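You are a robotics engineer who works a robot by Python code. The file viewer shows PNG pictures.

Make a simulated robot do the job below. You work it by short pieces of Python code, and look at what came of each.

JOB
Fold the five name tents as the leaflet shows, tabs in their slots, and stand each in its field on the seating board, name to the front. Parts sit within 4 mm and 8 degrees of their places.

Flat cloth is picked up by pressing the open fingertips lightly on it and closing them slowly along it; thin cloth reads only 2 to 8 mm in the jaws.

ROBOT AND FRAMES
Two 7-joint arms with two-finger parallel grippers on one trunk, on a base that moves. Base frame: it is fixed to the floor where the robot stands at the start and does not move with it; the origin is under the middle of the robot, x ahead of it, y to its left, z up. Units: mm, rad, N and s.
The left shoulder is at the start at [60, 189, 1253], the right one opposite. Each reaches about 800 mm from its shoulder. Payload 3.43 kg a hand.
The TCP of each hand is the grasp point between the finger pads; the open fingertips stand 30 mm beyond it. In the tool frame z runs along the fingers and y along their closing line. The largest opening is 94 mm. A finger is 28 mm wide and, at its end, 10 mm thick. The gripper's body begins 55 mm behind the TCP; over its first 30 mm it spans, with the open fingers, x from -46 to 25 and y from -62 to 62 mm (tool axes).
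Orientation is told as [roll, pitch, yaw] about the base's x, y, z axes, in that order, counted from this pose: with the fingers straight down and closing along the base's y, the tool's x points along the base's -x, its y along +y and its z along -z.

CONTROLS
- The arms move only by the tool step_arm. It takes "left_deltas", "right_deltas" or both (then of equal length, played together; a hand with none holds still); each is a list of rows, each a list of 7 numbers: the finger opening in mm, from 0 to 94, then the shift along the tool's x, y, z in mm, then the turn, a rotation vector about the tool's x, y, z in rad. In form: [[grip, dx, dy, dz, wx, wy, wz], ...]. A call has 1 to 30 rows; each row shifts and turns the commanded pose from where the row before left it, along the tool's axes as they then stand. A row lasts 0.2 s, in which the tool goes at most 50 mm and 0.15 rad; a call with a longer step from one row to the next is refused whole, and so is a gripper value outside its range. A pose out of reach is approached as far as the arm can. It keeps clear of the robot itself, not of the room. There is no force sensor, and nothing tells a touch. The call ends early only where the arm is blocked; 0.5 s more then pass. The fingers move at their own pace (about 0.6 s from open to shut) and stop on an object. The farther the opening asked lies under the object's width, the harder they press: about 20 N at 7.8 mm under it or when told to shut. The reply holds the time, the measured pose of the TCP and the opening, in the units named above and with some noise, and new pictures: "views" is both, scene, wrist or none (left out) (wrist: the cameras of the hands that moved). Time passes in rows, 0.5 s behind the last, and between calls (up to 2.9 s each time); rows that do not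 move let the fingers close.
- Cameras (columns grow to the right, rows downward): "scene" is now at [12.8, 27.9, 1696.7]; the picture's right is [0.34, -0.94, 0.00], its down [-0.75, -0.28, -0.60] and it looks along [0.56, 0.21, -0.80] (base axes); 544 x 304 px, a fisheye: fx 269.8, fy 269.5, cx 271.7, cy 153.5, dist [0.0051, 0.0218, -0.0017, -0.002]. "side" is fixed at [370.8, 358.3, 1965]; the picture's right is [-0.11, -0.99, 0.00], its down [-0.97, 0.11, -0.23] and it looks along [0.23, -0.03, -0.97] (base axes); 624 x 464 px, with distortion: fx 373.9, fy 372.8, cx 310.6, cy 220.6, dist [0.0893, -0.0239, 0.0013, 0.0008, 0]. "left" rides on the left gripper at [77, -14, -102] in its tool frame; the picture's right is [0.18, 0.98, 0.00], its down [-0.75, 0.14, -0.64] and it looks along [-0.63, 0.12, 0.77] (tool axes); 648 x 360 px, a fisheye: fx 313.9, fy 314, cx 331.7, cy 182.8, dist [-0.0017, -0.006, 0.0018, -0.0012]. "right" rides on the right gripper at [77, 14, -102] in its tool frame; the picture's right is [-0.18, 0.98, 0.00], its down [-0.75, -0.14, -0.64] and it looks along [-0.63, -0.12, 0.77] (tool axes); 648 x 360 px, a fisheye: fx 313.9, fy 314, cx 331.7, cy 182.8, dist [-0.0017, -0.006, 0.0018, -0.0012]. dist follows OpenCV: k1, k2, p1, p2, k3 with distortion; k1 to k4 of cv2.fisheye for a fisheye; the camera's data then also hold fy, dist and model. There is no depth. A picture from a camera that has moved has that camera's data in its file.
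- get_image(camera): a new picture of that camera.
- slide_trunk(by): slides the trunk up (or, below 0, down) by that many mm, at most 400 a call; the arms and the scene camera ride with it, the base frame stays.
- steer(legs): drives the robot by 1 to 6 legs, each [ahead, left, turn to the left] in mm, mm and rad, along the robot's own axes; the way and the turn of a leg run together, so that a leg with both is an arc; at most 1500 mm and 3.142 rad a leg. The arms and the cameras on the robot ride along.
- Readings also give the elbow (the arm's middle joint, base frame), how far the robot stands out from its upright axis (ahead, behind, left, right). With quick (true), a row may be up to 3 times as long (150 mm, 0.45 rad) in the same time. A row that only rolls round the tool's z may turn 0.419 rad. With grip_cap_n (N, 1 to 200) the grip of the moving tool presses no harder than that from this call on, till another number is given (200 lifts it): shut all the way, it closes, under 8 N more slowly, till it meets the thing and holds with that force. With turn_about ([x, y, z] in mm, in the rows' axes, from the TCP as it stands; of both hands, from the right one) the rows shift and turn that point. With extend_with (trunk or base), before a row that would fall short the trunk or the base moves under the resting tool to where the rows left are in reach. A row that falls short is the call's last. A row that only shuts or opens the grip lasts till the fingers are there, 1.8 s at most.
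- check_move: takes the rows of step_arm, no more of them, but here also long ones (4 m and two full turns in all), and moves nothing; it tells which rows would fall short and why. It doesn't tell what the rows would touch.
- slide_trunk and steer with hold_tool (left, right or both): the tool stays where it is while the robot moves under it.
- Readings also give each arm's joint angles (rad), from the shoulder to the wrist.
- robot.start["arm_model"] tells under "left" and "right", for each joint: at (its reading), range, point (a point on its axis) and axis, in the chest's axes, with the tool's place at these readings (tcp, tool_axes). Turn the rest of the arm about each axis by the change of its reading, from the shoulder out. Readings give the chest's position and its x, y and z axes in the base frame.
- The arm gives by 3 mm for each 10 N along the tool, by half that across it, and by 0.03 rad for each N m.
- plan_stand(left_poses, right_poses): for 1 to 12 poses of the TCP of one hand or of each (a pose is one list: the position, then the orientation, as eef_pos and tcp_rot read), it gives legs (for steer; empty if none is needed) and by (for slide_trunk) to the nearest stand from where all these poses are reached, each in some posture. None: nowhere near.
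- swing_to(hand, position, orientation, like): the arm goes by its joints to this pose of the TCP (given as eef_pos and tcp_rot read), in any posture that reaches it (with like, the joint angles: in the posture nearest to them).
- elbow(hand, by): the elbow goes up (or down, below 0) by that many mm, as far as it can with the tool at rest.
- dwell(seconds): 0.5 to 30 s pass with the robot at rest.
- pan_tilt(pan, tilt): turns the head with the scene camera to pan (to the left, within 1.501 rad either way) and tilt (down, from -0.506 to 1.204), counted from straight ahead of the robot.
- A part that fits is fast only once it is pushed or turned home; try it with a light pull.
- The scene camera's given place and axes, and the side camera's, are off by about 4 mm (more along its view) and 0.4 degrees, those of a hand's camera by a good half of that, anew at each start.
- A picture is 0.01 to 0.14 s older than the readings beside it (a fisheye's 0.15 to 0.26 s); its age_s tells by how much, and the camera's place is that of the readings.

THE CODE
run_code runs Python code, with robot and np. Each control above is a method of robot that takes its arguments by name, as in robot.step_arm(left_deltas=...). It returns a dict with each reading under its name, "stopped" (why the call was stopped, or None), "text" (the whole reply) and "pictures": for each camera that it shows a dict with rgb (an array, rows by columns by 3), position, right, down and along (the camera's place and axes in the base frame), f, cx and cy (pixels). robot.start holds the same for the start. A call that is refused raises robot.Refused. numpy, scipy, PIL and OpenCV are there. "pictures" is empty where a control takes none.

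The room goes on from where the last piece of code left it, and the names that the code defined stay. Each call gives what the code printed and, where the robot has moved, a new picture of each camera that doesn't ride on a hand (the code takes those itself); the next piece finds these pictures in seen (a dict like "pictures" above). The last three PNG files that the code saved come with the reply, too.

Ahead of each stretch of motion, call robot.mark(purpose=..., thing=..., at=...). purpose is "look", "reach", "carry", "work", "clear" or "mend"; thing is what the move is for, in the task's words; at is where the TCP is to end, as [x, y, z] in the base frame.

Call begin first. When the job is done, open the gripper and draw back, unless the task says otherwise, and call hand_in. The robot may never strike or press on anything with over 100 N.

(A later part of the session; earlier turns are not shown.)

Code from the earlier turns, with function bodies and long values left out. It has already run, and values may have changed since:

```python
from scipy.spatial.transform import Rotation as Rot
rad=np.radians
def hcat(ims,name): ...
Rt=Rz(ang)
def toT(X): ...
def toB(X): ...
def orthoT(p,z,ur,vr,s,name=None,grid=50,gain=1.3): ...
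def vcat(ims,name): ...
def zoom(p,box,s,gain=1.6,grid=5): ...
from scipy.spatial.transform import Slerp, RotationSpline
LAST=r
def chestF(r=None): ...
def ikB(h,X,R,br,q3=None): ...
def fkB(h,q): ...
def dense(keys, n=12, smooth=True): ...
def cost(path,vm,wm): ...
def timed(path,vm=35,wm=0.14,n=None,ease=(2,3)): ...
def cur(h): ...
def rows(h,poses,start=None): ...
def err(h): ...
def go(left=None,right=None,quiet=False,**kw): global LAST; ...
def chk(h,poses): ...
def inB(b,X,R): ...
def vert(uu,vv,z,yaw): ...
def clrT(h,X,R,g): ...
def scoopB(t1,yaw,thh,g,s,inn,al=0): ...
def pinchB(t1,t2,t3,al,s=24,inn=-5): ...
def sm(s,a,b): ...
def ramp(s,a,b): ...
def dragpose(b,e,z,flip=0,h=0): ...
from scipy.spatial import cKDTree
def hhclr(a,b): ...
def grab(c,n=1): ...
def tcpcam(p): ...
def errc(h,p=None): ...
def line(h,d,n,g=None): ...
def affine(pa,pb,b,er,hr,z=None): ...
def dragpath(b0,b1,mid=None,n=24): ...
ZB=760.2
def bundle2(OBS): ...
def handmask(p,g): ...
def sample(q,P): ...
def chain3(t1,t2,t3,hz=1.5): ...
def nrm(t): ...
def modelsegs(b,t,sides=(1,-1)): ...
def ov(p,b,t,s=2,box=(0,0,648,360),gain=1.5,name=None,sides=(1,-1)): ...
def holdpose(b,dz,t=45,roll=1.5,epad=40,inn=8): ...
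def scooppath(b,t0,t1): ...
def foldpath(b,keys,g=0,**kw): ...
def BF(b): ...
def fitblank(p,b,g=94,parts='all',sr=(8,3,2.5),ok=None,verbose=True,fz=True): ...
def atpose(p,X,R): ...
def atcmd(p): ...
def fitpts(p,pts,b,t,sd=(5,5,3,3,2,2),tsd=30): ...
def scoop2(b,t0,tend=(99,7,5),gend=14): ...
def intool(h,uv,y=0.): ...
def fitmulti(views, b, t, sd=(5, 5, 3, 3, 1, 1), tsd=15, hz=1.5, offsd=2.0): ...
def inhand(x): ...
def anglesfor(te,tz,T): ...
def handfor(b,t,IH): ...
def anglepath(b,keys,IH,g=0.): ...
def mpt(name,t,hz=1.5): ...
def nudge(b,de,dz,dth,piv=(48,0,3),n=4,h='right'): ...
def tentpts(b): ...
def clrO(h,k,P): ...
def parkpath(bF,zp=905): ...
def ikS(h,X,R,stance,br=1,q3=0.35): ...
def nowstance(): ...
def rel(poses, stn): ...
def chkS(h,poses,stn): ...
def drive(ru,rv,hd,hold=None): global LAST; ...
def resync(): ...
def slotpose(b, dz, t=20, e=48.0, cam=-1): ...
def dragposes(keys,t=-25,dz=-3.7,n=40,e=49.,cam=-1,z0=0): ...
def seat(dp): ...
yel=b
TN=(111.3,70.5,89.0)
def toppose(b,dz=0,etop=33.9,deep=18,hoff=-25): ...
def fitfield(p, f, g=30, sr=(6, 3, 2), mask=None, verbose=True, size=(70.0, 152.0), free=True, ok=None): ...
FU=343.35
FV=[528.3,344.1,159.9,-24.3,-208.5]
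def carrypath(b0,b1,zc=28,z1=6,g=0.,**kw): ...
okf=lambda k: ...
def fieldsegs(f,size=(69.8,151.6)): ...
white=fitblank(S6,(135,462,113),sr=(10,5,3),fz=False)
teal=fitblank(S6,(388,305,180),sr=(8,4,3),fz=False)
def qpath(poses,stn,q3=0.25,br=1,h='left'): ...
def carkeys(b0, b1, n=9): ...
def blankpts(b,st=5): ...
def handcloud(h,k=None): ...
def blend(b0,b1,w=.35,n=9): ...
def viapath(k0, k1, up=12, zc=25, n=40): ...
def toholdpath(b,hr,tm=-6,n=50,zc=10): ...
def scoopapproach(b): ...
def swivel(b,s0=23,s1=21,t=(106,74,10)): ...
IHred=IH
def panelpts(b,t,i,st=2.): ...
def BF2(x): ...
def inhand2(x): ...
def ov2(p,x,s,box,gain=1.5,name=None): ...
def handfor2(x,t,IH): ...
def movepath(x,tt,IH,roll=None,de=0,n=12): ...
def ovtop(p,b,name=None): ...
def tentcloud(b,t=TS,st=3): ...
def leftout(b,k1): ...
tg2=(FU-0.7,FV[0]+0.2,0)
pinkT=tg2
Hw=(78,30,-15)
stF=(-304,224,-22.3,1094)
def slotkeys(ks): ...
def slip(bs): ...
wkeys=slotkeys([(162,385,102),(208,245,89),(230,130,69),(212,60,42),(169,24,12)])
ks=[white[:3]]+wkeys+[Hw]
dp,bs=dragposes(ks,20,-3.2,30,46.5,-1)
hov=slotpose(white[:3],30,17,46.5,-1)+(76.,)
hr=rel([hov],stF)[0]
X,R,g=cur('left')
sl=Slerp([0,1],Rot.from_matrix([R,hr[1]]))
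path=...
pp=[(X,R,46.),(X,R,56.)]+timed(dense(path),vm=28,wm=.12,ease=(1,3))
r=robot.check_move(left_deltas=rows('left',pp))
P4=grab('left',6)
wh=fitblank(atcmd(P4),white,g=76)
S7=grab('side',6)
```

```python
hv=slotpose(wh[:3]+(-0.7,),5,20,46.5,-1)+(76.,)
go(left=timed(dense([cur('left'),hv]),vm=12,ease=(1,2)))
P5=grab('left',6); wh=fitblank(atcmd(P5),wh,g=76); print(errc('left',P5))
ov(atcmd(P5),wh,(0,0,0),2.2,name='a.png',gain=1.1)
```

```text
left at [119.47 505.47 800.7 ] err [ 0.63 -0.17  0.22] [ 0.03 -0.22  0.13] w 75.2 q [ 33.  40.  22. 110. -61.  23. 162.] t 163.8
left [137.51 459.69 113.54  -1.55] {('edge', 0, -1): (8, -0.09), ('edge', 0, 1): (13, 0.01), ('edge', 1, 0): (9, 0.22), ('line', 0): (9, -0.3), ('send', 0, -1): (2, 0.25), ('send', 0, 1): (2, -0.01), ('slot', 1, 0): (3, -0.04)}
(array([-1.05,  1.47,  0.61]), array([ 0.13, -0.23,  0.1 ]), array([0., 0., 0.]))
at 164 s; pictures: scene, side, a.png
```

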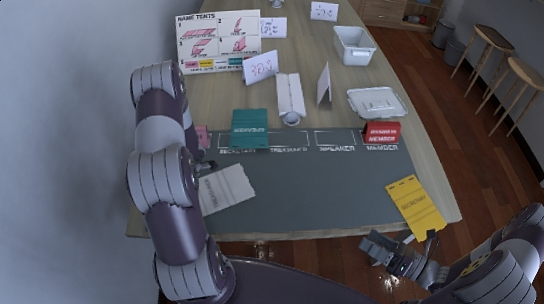

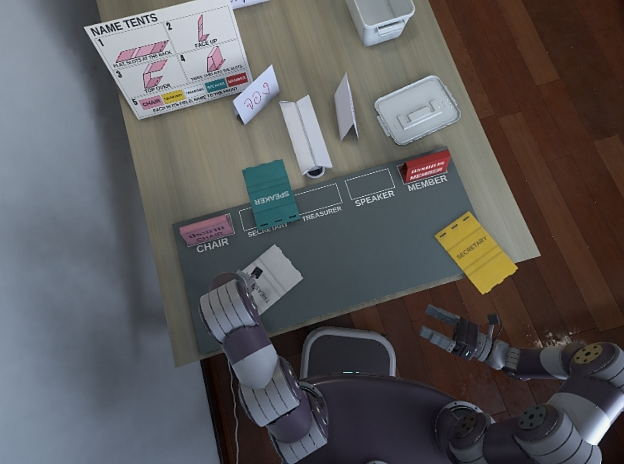

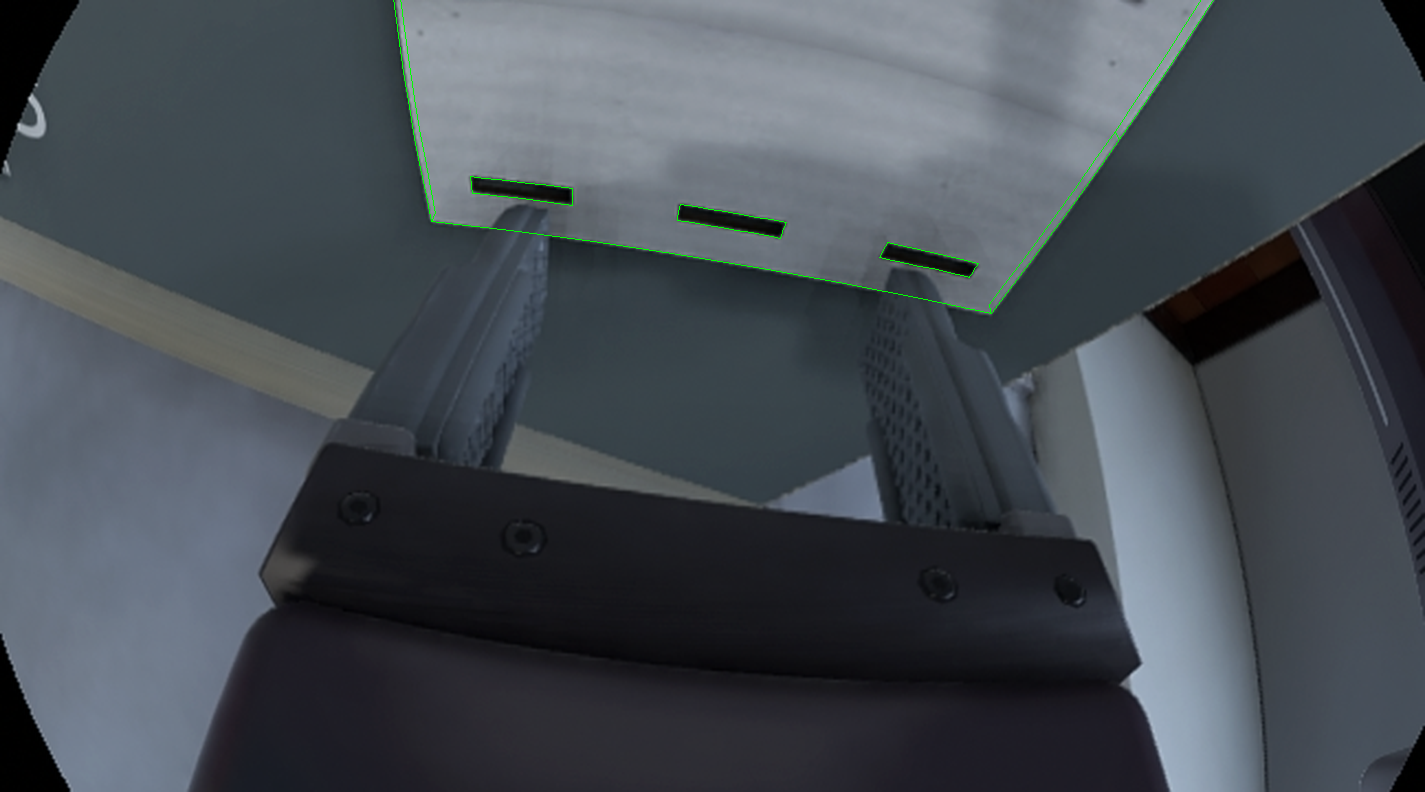

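```python
ks=[wh[:3]]+wkeys+[Hw]; dp,bs=dragposes(ks,20,-3.2,60,46.5,-1)
dp=[(X+[0,0,-1.3+1.1*min(1,i/35)],R,g) for i,(X,R,g) in enumerate(dp)]
tp=timed(dp,vm=25,wm=.125); print(len(tp))
robot.mark(purpose='carry',thing='TREASURER name tent blank',at=[float(v) for v in dp[-1][0]])
go(left=seat(dp)[1:],quiet=True); go(left=tp)
P6=grab('left',6); wh2=fitblank(atcmd(P6),Hw,g=76); print(errc('left',P6))
ov(atcmd(P6),Hw,(0,0,0),2.2,name='a.png',gain=1.1)
```

```text
30
left at [124.4   15.41 793.4 ] err [-1.31 -1.8   0.62] [-0.12 -0.44  0.07] w 75.2 q [-33.  49.  20.  89. -65.  14. 103.] t 170.8
left [ 78.11  31.11 -14.67  -1.71] {('edge', 0, -1): (8, 0.04), ('edge', 0, 1): (12, -0.02), ('edge', 1, 0): (8, 0.01), ('line', 0): (12, -0.01), ('send', 0, -1): (2, 0.03), ('send', 0, 1): (2, -0.03), ('slot', 1, 0): (3, 0.01)}
(array([-0.21, -1.43,  1.03]), array([-0.11, -0.42, -0.02]), array([0., 0., 0.]))
at 171 s; pictures: scene, side, a.png
```

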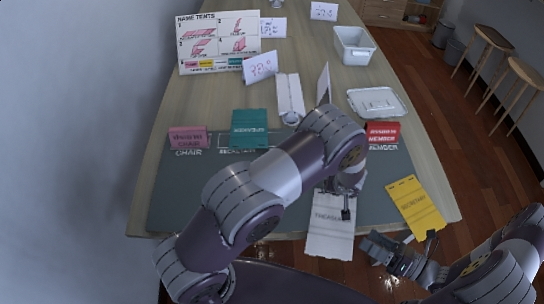

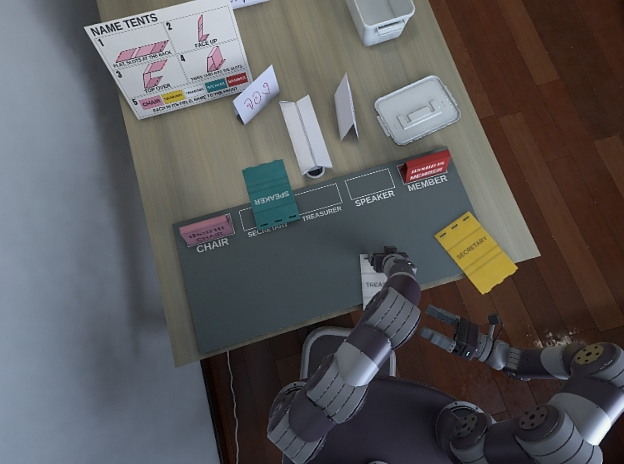

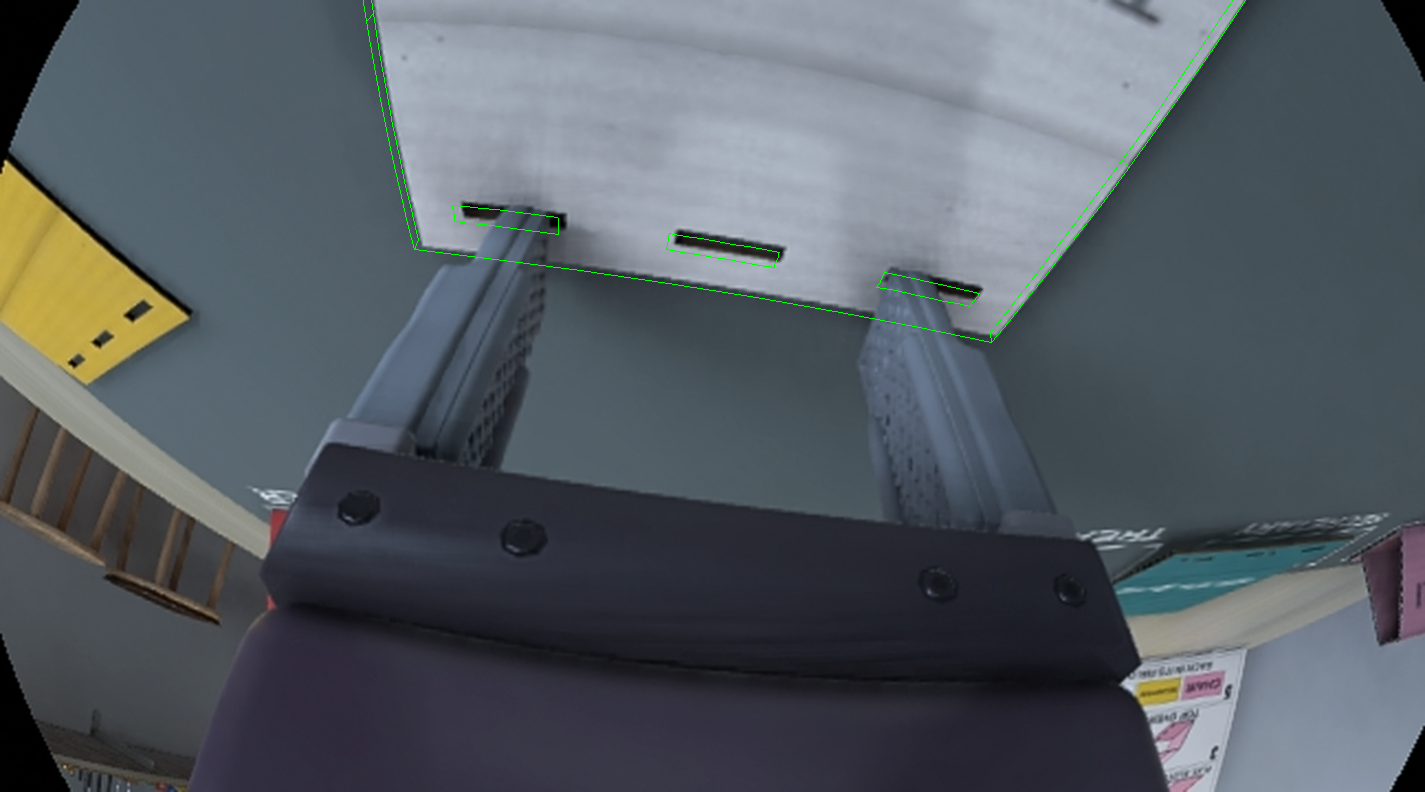

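```python
b=(77.6,30.2,-14.7); INN=11
hp=holdpose(b,7,inn=INN)+(94.,)
seq=[(t,0,0) for t in range(0,100,10)]+[(100,6,3),(108,30,6),(107,50,8),(106,74,10),(104,74,30),(101,76,55),(99,81,77),TN]
print([round(clrO('left',holdpose(b,0,inn=INN)+(94.,),np.vstack([panelpts(b,t,i,3) for i in range(3)]))) for t in seq])
vp=toholdpath(b,hp,-2,zc=16); X,R,g=cur('left')
pp=[(X+[0,0,5],R,g)]+timed(vp,vm=25,wm=.145,ease=(1,3)); print([round(clrT('left',*k)) for k in pp])
r=robot.check_move(left_deltas=rows('left',pp)); print(r['text'])
```

```text
[31, 30, 30, 30, 30, 29, 29, 29, 29, 24, 14, 7, 7, 8, 10, 8, 0, 3]
[2, 8, 16, 20, 24, 22, 18, 13, 8, 3, 0, -3, -4, -3, 0, 3, 6, 7]
every row is in reach
at 171 s; pictures: scene, side
```

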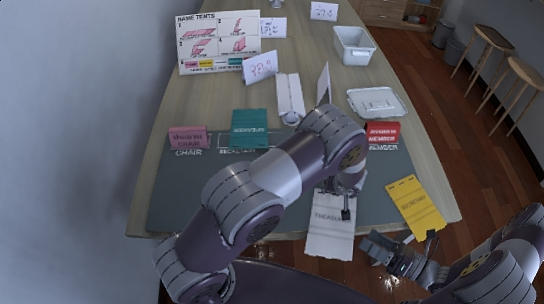

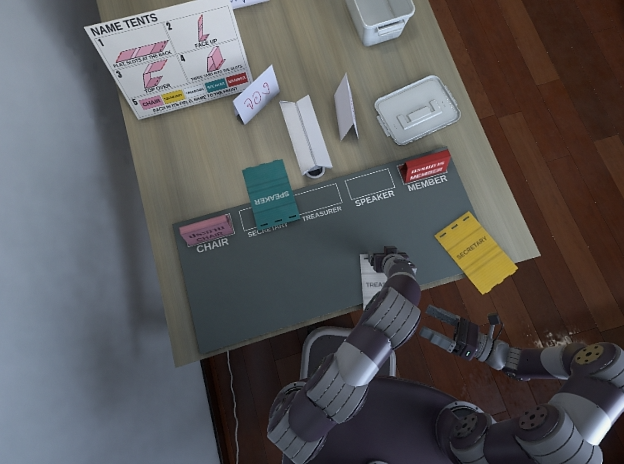

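```python
HK=dict(inn=9.5,epad=36)
seq=[(t,0,0) for t in range(0,100,20)]+[(100,6,3),(101,30,6),(100,50,8),(100,76,10),(102,72,45),(102,76,73),(102,81,78),(109,74,86),TN]
print([round(clrO('left',holdpose(b,0,**HK)+(94.,),np.vstack([panelpts(b,t,i,1.5) for i in range(3)])),1) for t in seq])
def tohold(b):
    vp=toholdpath(b,holdpose(b,22,**HK)+(94.,),-2,zc=10); n=len(vp)
    vp=[(X-[0,0,15*ramp(i/(n-1),.82,1)],R,g) for i,(X,R,g) in enumerate(vp)]; X,R,g=cur('left')
    return [(X+[0,0,5],R,g)]+timed(vp,vm=25,wm=.145,ease=(1,3))
pp=tohold(b); print([round(clrT('left',*k)) for k in pp])
r=robot.check_move(left_deltas=rows('left',pp)); print(r['text'])
if 'every row' in r['text'] and min(clrT('left',*k) for k in pp[1:])>5:
    robot.mark(purpose='reach',thing='base panel of the TREASURER blank',at=[float(v) for v in holdpose(b,0,**HK)[0]])
    go(left=pp)
    P7=grab('left',6); bL=fitblank(atcmd(P7),b); R8=grab('right',6); bRr=fitblank(atcmd(R8),b,g=83)
    ov(atcmd(P7),bL,(0,0,0),2.2,name='a.png',gain=1.1)
```

```text
[np.float64(26.5), np.float64(26.0), np.float64(25.5), np.float64(25.2), np.float64(25.1), np.float64(10.5), np.float64(9.5), np.float64(10.5), np.float64(10.5), np.float64(8.6), np.float64(7.8), np.float64(4.1), np.float64(2.3), np.float64(1.2)]
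[2, 8, 15, 20, 24, 24, 22, 19, 16, 13, 11, 10, 8, 5, 4, 5, 6, 7]
every row is in reach
at 171 s; pictures: scene, side
```

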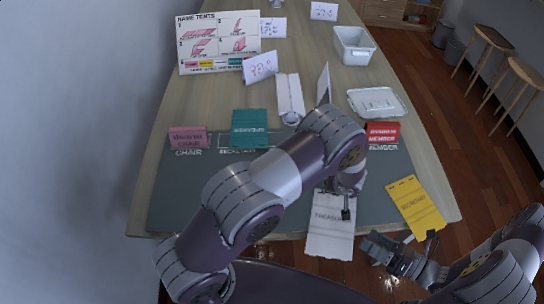

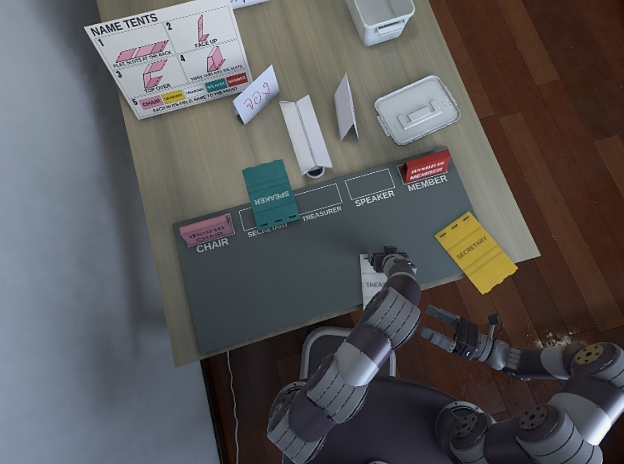

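```python
def tohold(b):
    vp=toholdpath(b,holdpose(b,24,**HK)+(94.,),-2,zc=10); n=len(vp)
    vp=[(X-[0,0,16*ramp(i/(n-1),.9,1)],R,g) for i,(X,R,g) in enumerate(vp)]; X,R,g=cur('left')
    return [(X+[0,0,5],R,g)]+timed(vp,vm=25,wm=.145,ease=(1,3))
pp=tohold(b); print([round(clrT('left',*k)) for k in pp])
r=robot.check_move(left_deltas=rows('left',pp)); print(r['text'])
if 'every row' in r['text'] and min(clrT('left',*k) for k in pp[1:])>6:
    robot.mark(purpose='reach',thing='base panel of the TREASURER blank',at=[float(v) for v in holdpose(b,0,**HK)[0]])
    go(left=pp)
    P7=grab('left',6); bL=fitblank(atcmd(P7),b); R8=grab('right',6); bRr=fitblank(atcmd(R8),b,g=83); print(errc('left',P7))
    ov(atcmd(P7),bL,(0,0,0),2.2,name='a.png',gain=1.1)
```

```text
[2, 8, 15, 20, 25, 25, 23, 20, 17, 15, 13, 12, 12, 13, 11, 8, 8, 8]
every row is in reach
left at [175.86  81.75 803.  ] err [-0.36  1.42 -0.68] [ 0.08 -0.15  0.2 ] w 92.9 q [ 1. 61.  7. 94. 81. 45. 23.] t 175.6
left [ 78.07  30.8  -15.13   0.73] {('edge', 0, -1): (21, 0.02), ('edge', 0, 1): (20, 0.01), ('edge', 1, 0): (14, -0.0), ('line', -74.6): (17, 0.01), ('line', -96.5): (17, -0.0), ('line', 0): (12, -0.0), ('send', 0, -1): (6, -0.01), ('send', 0, 1): (4, 0.13), ('slot', 1, 0): (8, -0.01)}
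right [ 76.76  30.65 -14.98   1.57] {('edge', 0, -1): (21, 0.0), ('edge', 0, 1): (25, -0.01), ('edge', 1, 0): (17, 0.26), ('line', -74.6): (2, 0.26), ('line', -96.5): (1, 1.02), ('line', 0): (17, -0.48), ('send', 0, -1): (6, 0.26), ('send', 0, 1): (6, 0.74), ('slot', 1, 0): (9, -0.24)}
(array([-0.4 ,  3.56, -1.09]), array([ 0.01, -0.06,  0.1 ]), array([0., 0., 0.]))
at 176 s; pictures: scene, side, a.png
```

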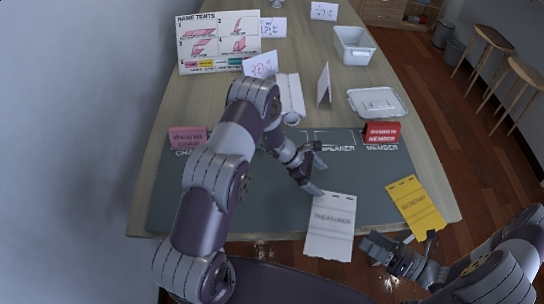

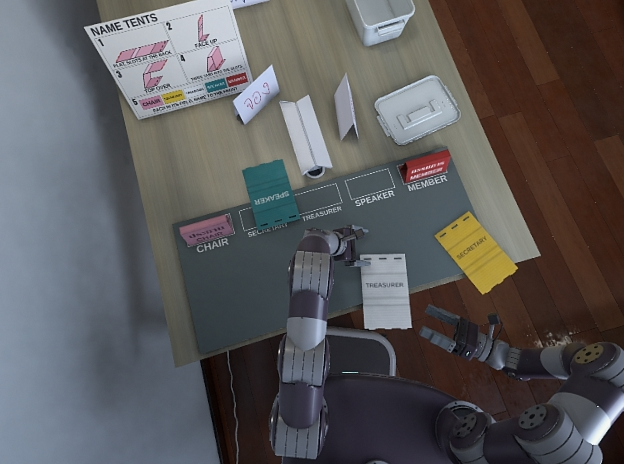

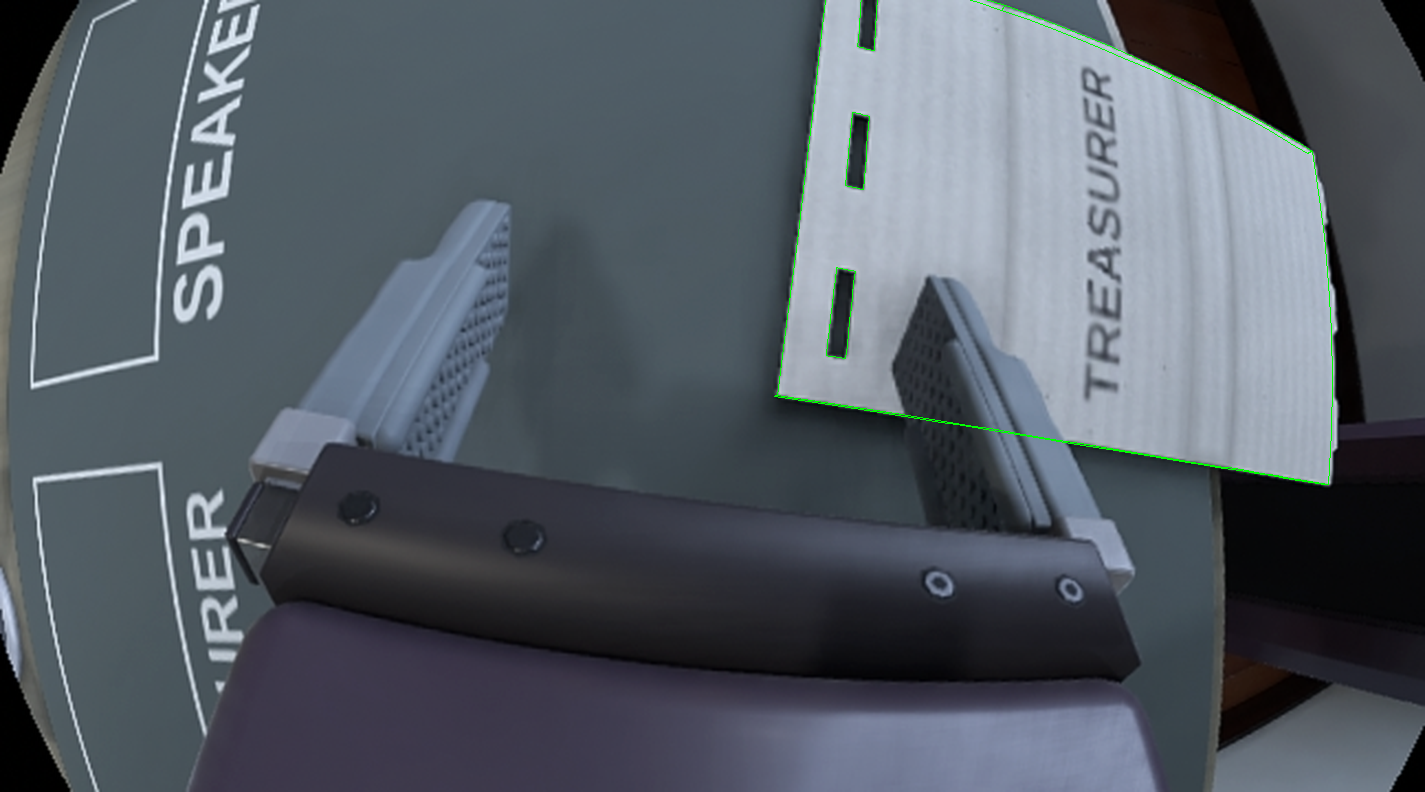

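```python
b=(77.4,30.6,-15.05)
ap=timed(scoopapproach(b),vm=30,ease=(1,1)); Bp=blankpts(b,3); print(min(clrO('right',k,Bp) for k in scoopapproach(b)[:-6]))
lp=[holdpose(bL,z,**HK)+(94.,) for z in (5,2,-1,-3.5,-6,-8.3)]
robot.mark(purpose='reach',thing='TREASURER blank: hold its base, finger under its back panel',at=[float(v) for v in ap[-1][0]])
go(left=lp,right=ap)
sp=timed(scooppath(b,-7,45),vm=14,wm=.1,ease=(1,1))
robot.mark(purpose='work',thing='fold the face of the TREASURER tent up',at=[float(v) for v in inB(b,*pinchB(99,7,5,0))[0]])
P8=grab('left',4); bb0=fitblank(P8,b,sr=(4,3,2))
go(right=sp)
P9=grab('left',4); R9=grab('right',4); bb=fitblank(P9,bb0,parts='base',sr=(5,3,2),fz=False)
vcat([ov(P9,bb,(40,9,5),1.7,gain=1.1),ov(atcmd(R9),b,(40,9,5),1.7,gain=1.1)],'a.png')
```

```text
10.89542415208605
left at [176.    81.42 794.8 ] err [-1.06  1.23  6.69] [-0.14  1.17  0.15] w 92.5 q [ 1. 64.  7. 91. 79. 46. 24.] t 177.9
right at [-93.34 -26.35 709.  ] err [-1.48 -2.01  0.6 ] [-0.03  0.03  0.12] w 82.8 q [  44.   76.   51.   70. -110.  -74. -151.] t 177.9
left [ 78.1   30.94 -14.95  -0.8 ] {('edge', 0, -1): (19, 0.01), ('edge', 0, 1): (20, -0.04), ('edge', 1, 0): (13, -0.01), ('line', -74.6): (17, 0.27), ('line', -96.5): (17, 0.03), ('line', 0): (12, 0.01), ('send', 0, -1): (6, 0.03), ('send', 0, 1): (4, 0.22), ('slot', 1, 0): (7, -0.25)}
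right at [-50.92 -38.97 836.7 ] err [-1.1  -1.84  0.28] [0.17 0.24 0.07] w 82.9 q [  36.   46.   54.   92. -103.  -77. -151.] t 180.7
left [ 78.15  30.87 -14.81  -0.8 ] {('edge', 0, 1): (4, 0.0), ('edge', 1, 0): (13, -0.05), ('send', 0, -1): (6, 0.0), ('send', 0, 1): (4, 0.12), ('slot', 1, 0): (7, -0.05)}
at 181 s; pictures: scene, side, a.png
```

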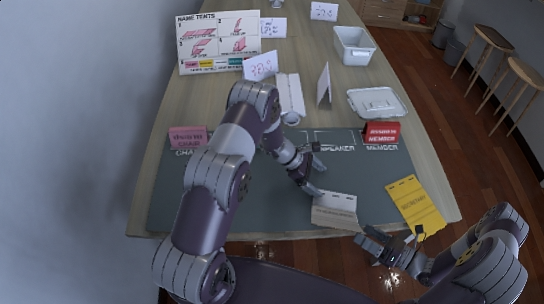

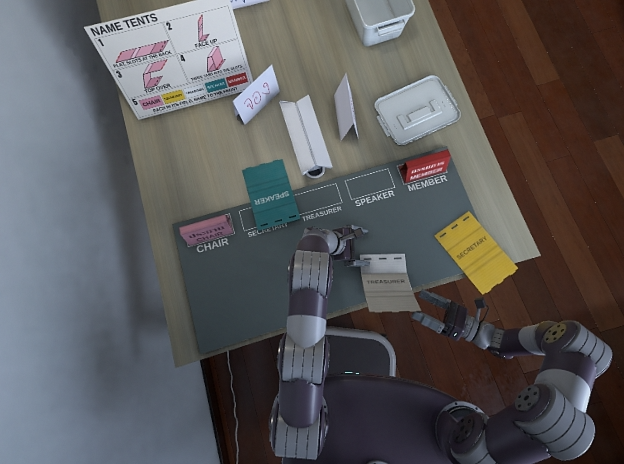

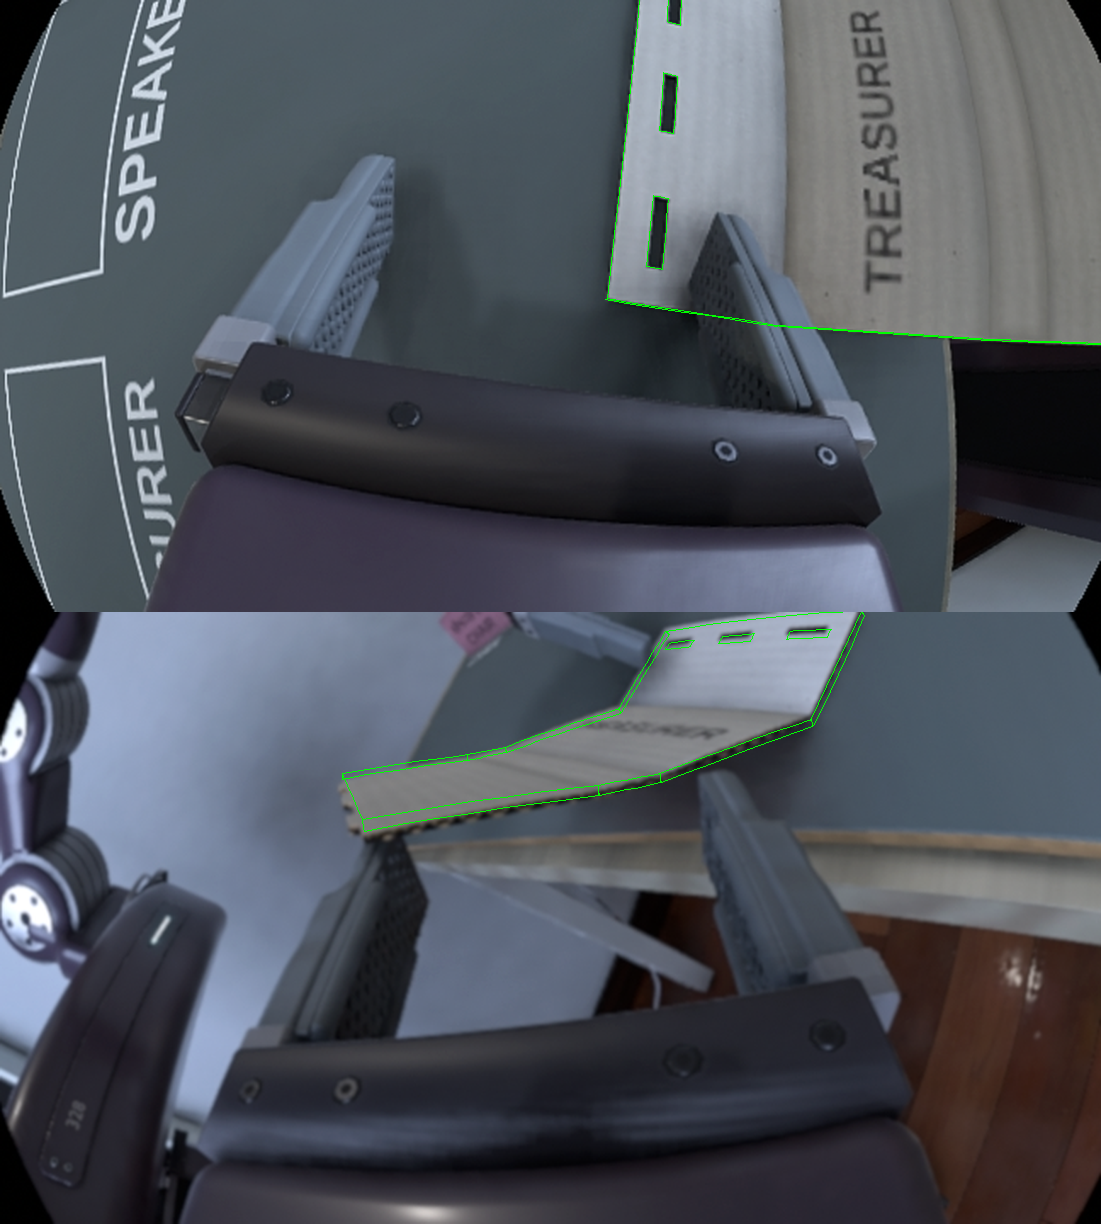

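```python
b2=(78.0,30.4,-14.7)
s2=timed(dense([cur('right')]+scoop2(b2,50)[::4],n=3),vm=14,wm=.11,ease=(1,3))
print(np.linalg.norm(s2[-1][0]-inB(b2,*pinchB(99,7,5,0))[0]))
go(right=s2)
Pa=grab('left',6); Ra=grab('right',6); bb=fitblank(Pa,bb,parts='base',sr=(5,3,2),fz=False)
hcat([zoom(Ra,(260,0,470,240),4,gain=1.3,grid=10),ov(atcmd(Ra),b2,(98,4.5,3),4,(260,0,470,240),gain=1.3)],'a.png')
```

```text
5.728578676879116e-14
right at [ 82.53 -51.35 879.3 ] err [-1.45 -0.88  0.46] [ 0.01 -0.05 -0.09] w 14.7 q [  16.   65.   31.   58. -111. -100. -135.] t 184.0
left [ 78.41  30.59 -14.52  -0.8 ] {('edge', 0, 1): (4, -0.09), ('edge', 1, 0): (13, 0.12), ('send', 0, -1): (6, -0.04), ('send', 0, 1): (4, 0.16), ('slot', 1, 0): (7, -0.1)}
at 184 s; pictures: scene, side, a.png
```

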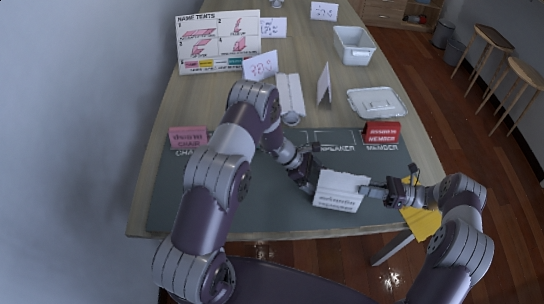

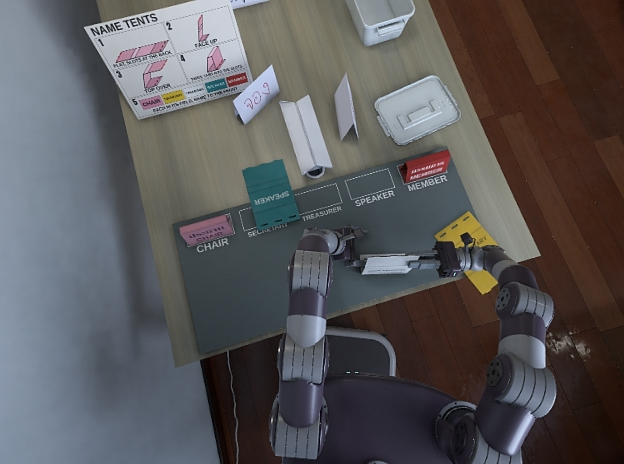

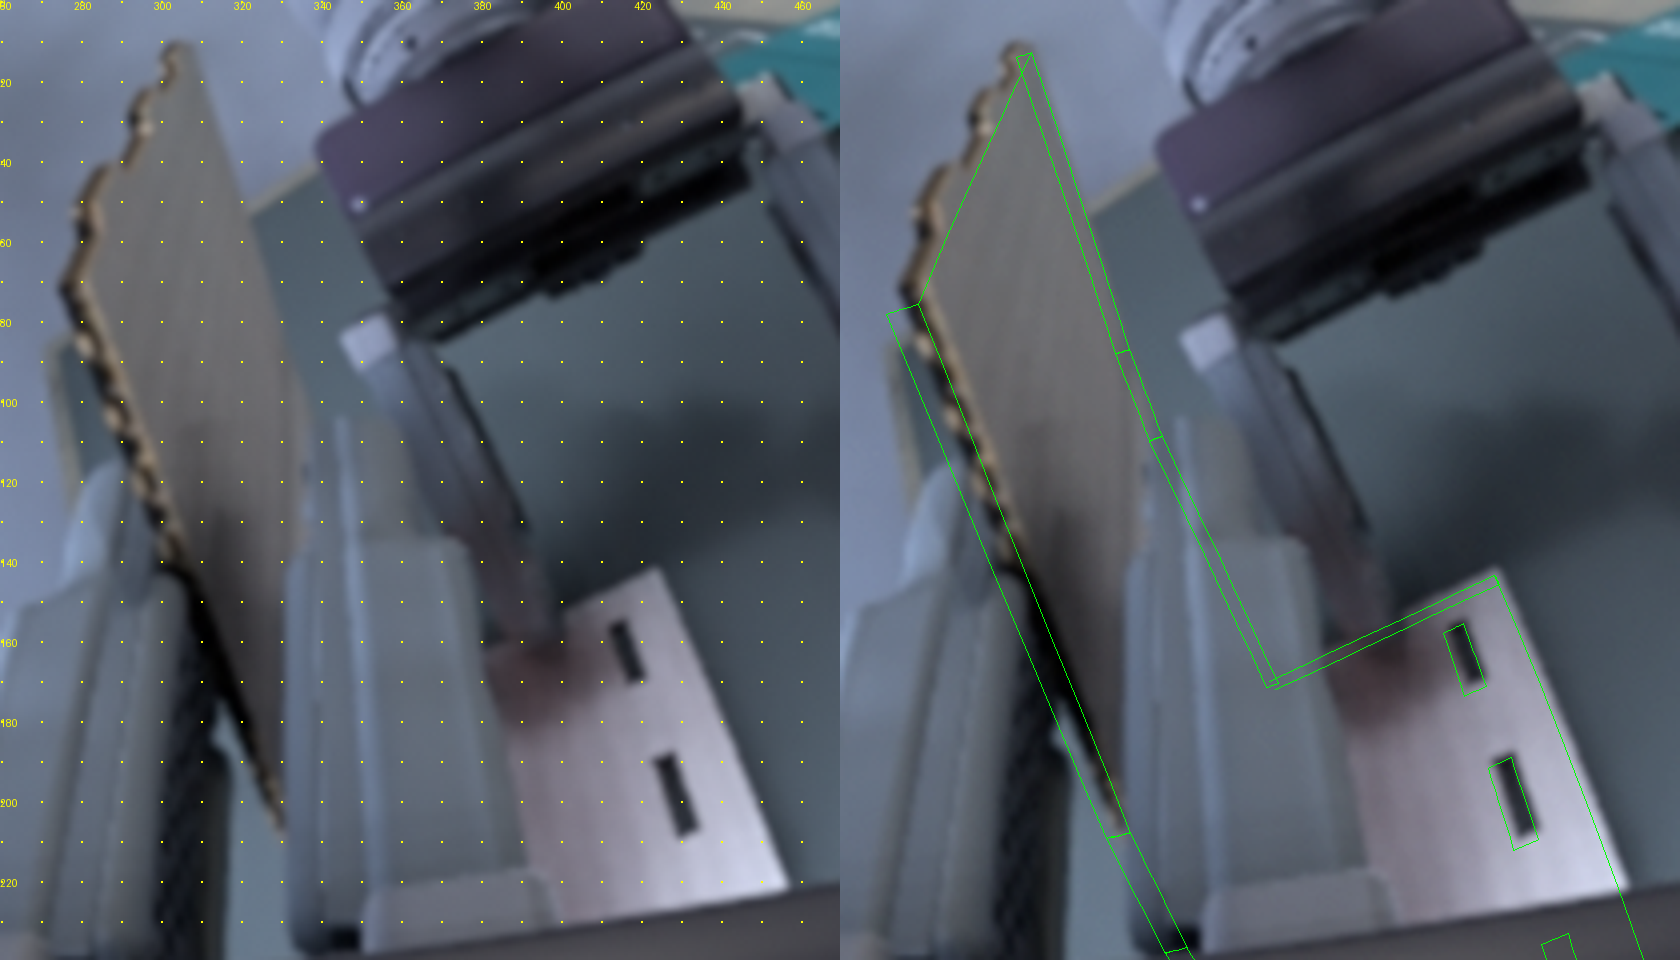

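```python
vR={('rear',1):(423.7,141),('slot',47.7):(416.3,162.3),('slot',0):(428.7,198.3),('sh',-1):(280.5,70),('sh',1):(307,10.5)}
x=fitpts(atcmd(Ra),vR,(78.4,30.4,-14.5,0),(98,4.5,3),sd=(3,3,.4,1,.5,.3),tsd=4)
b3=(x[0]-0.2,x[1],x[2],0.8)
k=inB(b3,*pinchB(99.5,6,3,0))
TM=(100,76,10)
fp=timed(foldpath(b3[:3]+(1.2,),[(99.5,6,3,0),(101,30,6,0),TM+(0,)],s=23.5),vm=12,wm=.1)
print([round(clrO('right',q,handcloud('left'))) for q in fp[::3]])
robot.mark(purpose='work',thing='fold the top of the TREASURER tent over',at=[float(v) for v in fp[-1][0]])
go(right=[k+(7.,),k+(0.,)])
if 1.5<LAST['right_width']<3.5:
    go(right=fp)
Rb_=grab('right',6); Pb=grab('left',6)
hcat([ov(atcmd(Rb_),b3,TM,2.6,(200,0,520,300),gain=1.2),ov(Pb,bb,TM,2.6,(300,0,648,300),gain=1.1)],'a.png')
```

```text
b [ 79.61  30.58 -14.41   1.18] roll,pitch [ 0.06 -0.01] t [98.53  3.79  2.24] res 0.6
[124, 121, 116, 111, 106, 103]
right at [ 84.03 -52.03 881.6 ] err [-1.26 -1.91  1.66] [-0.16  0.03 -0.01] w 1.9 q [  16.   65.   31.   57. -112. -100. -137.] t 184.6
right at [115.05 -60.85 836.4 ] err [-1.62 -2.67  0.96] [ 0.1  -0.13 -0.06] w 1.9 q [  14.   84.   15.   49. -109. -101.  -55.] t 188.3
at 188 s; pictures: scene, side, a.png
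```

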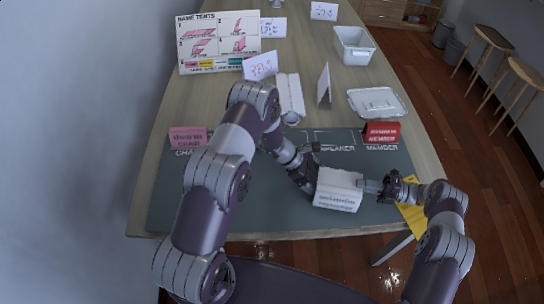

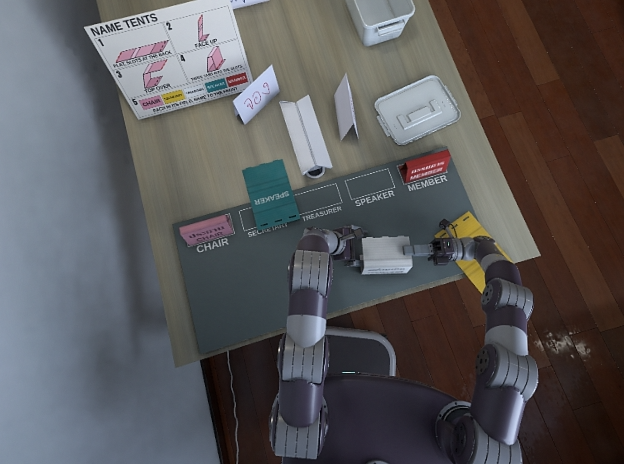

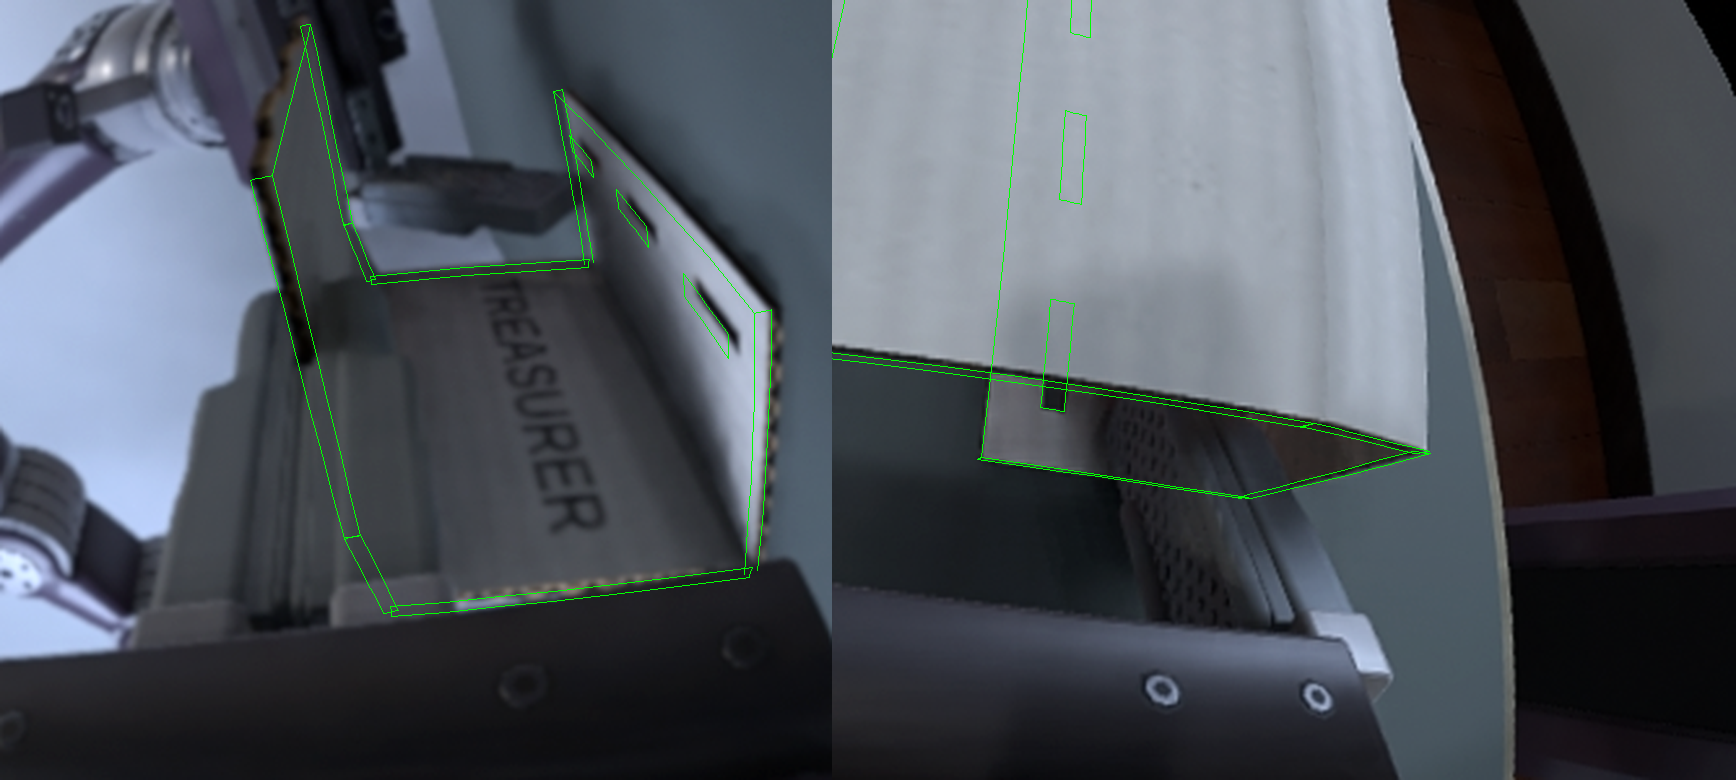

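```python
sw=swivel(b3[:3]+(1.2,),23.5,23.5,TM); sw=[(X-[0,0,1.2*i/19],R,g) for i,(X,R,g) in enumerate(sw)]; X,R,g=cur('right')
pp=[(X,R,6.5)]+timed(sw,wm=.11,ease=(1,1)); pp+=[pp[-1][:2]+(0.,)]
robot.mark(purpose='work',thing='fold the back of the TREASURER tent down to the slots',at=[float(v) for v in handfor(b3,TN,IHred)[0]])
go(right=pp)
Rb_=grab('right',8); Pb=grab('left',8)
zoom(Rb_,(280,30,520,240),5,gain=1.5,grid=10).save('a.png')
zoom(Pb,(240,60,560,220),4.5,gain=1.1,grid=10).save('b.png')
```

```text
right at [115.47 -61.33 834.4 ] err [-1.2  -3.15  0.16] [-0.35 -0.1  -0.07] w 7.1 q [ 16.  63.  35.  77. -79. -85. -80.] t 195.9
at 196 s; pictures: scene, side, a.png, b.png
```

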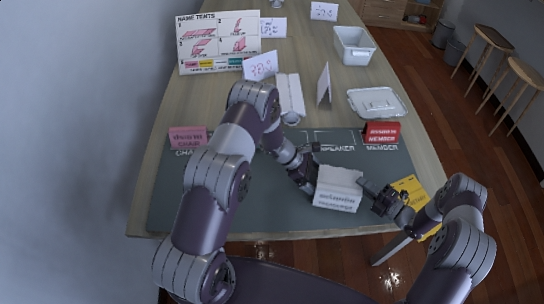

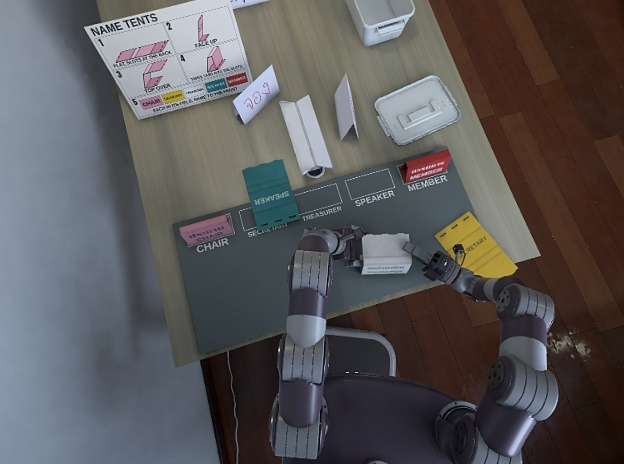

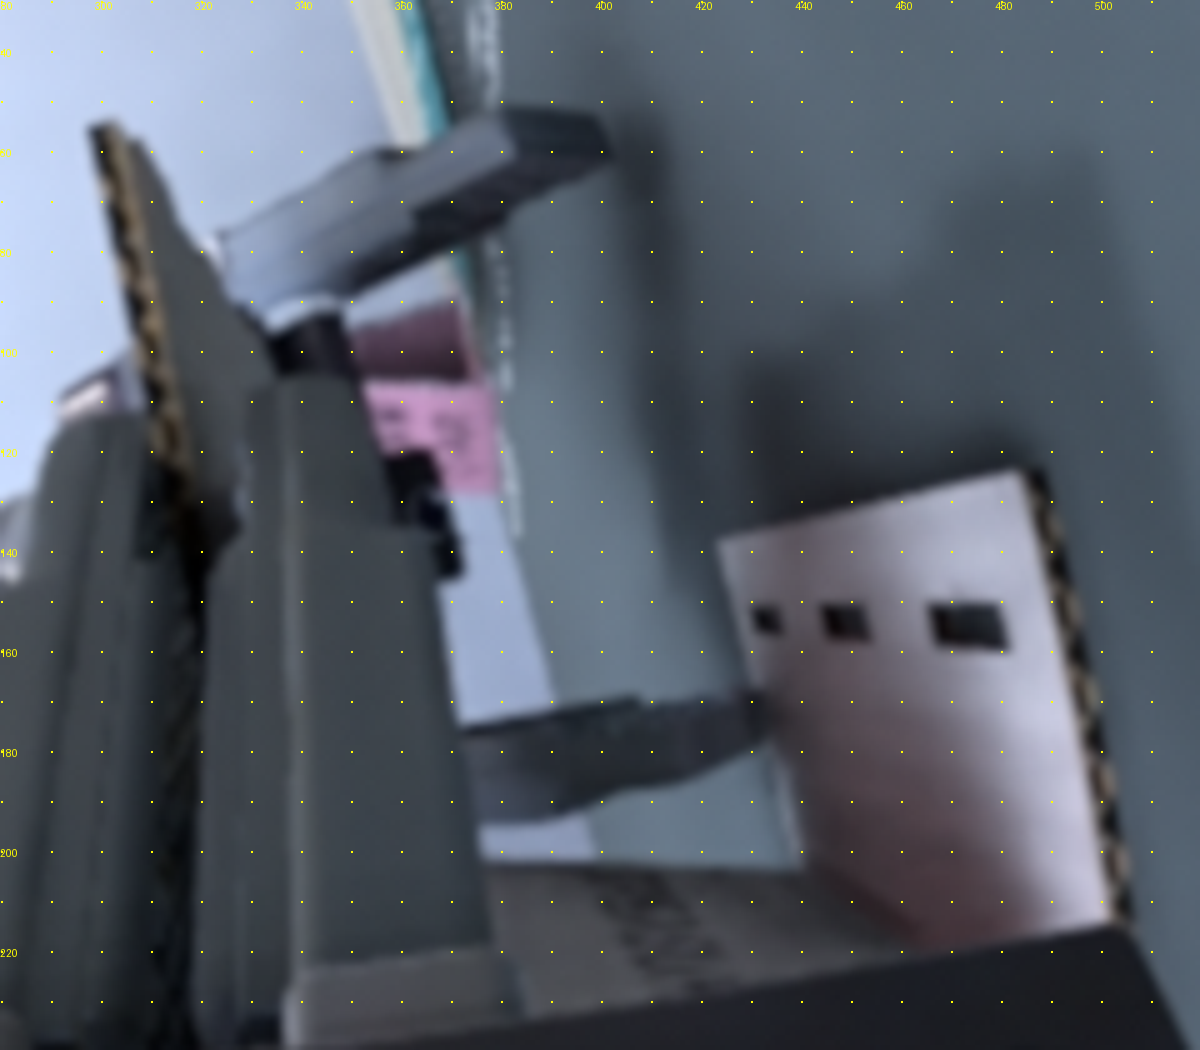

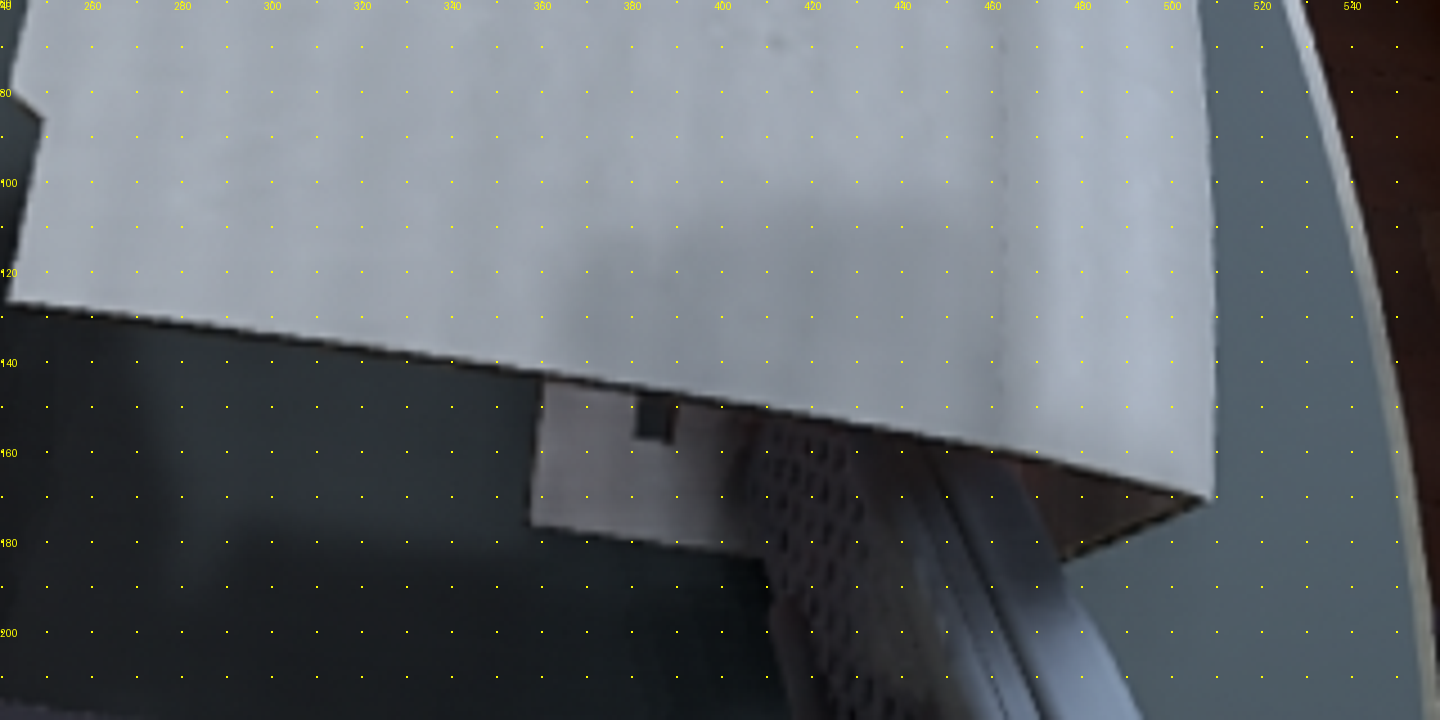

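```python
vR={('rear',1):(423,137.4),('rear',-1):(483,123.4),('slot',47.7):(432.8,153.3),('slot',0):(448.8,154),('slot',-47.7):(473.4,154.6),('h1',1):(440.5,203.7),('sho',-1):(297.3,55.6),('sh',-1):(303.5,54)}
vL={('rear',1):(357.5,176.2),('h2o',1):(509.3,171),('h3o',1):(463,159.7),('sho',1):(241,126.2)}
x=fitmulti([(atcmd(Rb_),vR),(Pb,vL)],b3,(105,68,10),sd=(3,3,1.5,2,1,.5))
IHp=inhand(x)
```

```text
b [ 80.03  31.65 -14.59  -0.89] roll,pitch [ 0.06 -0.49] t [108.27  61.61  14.05] off [-1.11 -0.47  1.95 -0.07  0.06 -0.  ]
[ 0.7  0.9  0.4  0.5  0.8  0.3  0.  -0.2 -0.7 -0.2 -1.7 -0.3 -0.5 -0.1  0.2 -0.2 -0.6 -0.2  1.  -0.1  0.1 -0.  -0.6  0.1  0.3  0.8 -0.2 -1.4  0.3  0.2]
s,inn,n [13.2  -5.99  0.36] tilt [-0.    2.07  0.19]
at 196 s; pictures: none, as the robot has not moved
```

```python
bR=tuple(x[:4]); tnow=x[6:9]; tb=(102,76.5,71); print(chain3(*tb)[3])
ap,ts=anglepath(bR,[tnow,(104.5,72,42),tb],IHp); O,Rb=BF(bR); n=len(ap)
d0=cur('right')[0]-ap[0][0]; print(d0)
ap=[(X+d0*(1-i/(n-1))+Rb@[-3.5*i/(n-1),0,0],R,g) for i,(X,R,g) in enumerate(ap)]
print(round(clrT('right',*ap[-1])),round(clrO('right',ap[-1],blankpts(yel))))
go(right=timed(ap,vm=10,wm=.1))
Rb_=grab('right',8); Pb=grab('left',8)
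hcat([ov(atcmd(Rb_),bR,tb,3,(230,0,520,270),gain=1.3),zoom(Pb,(330,60,540,200),4,gain=1.2,grid=10)],'a.png')
zoom(Rb_,(270,10,470,230),5,gain=1.8,grid=10).save('b.png')
```

```text
[61.78  0.    9.85]
[0. 0. 0.]
26 28
right at [ 96.26 -54.06 823.3 ] err [-1.15 -0.9   1.43] [-0.47 -0.25  0.03] w 8.2 q [  12.   57.   20.   85. -108.  -61.   -3.] t 199.0
at 199 s; pictures: scene, side, a.png, b.png
```

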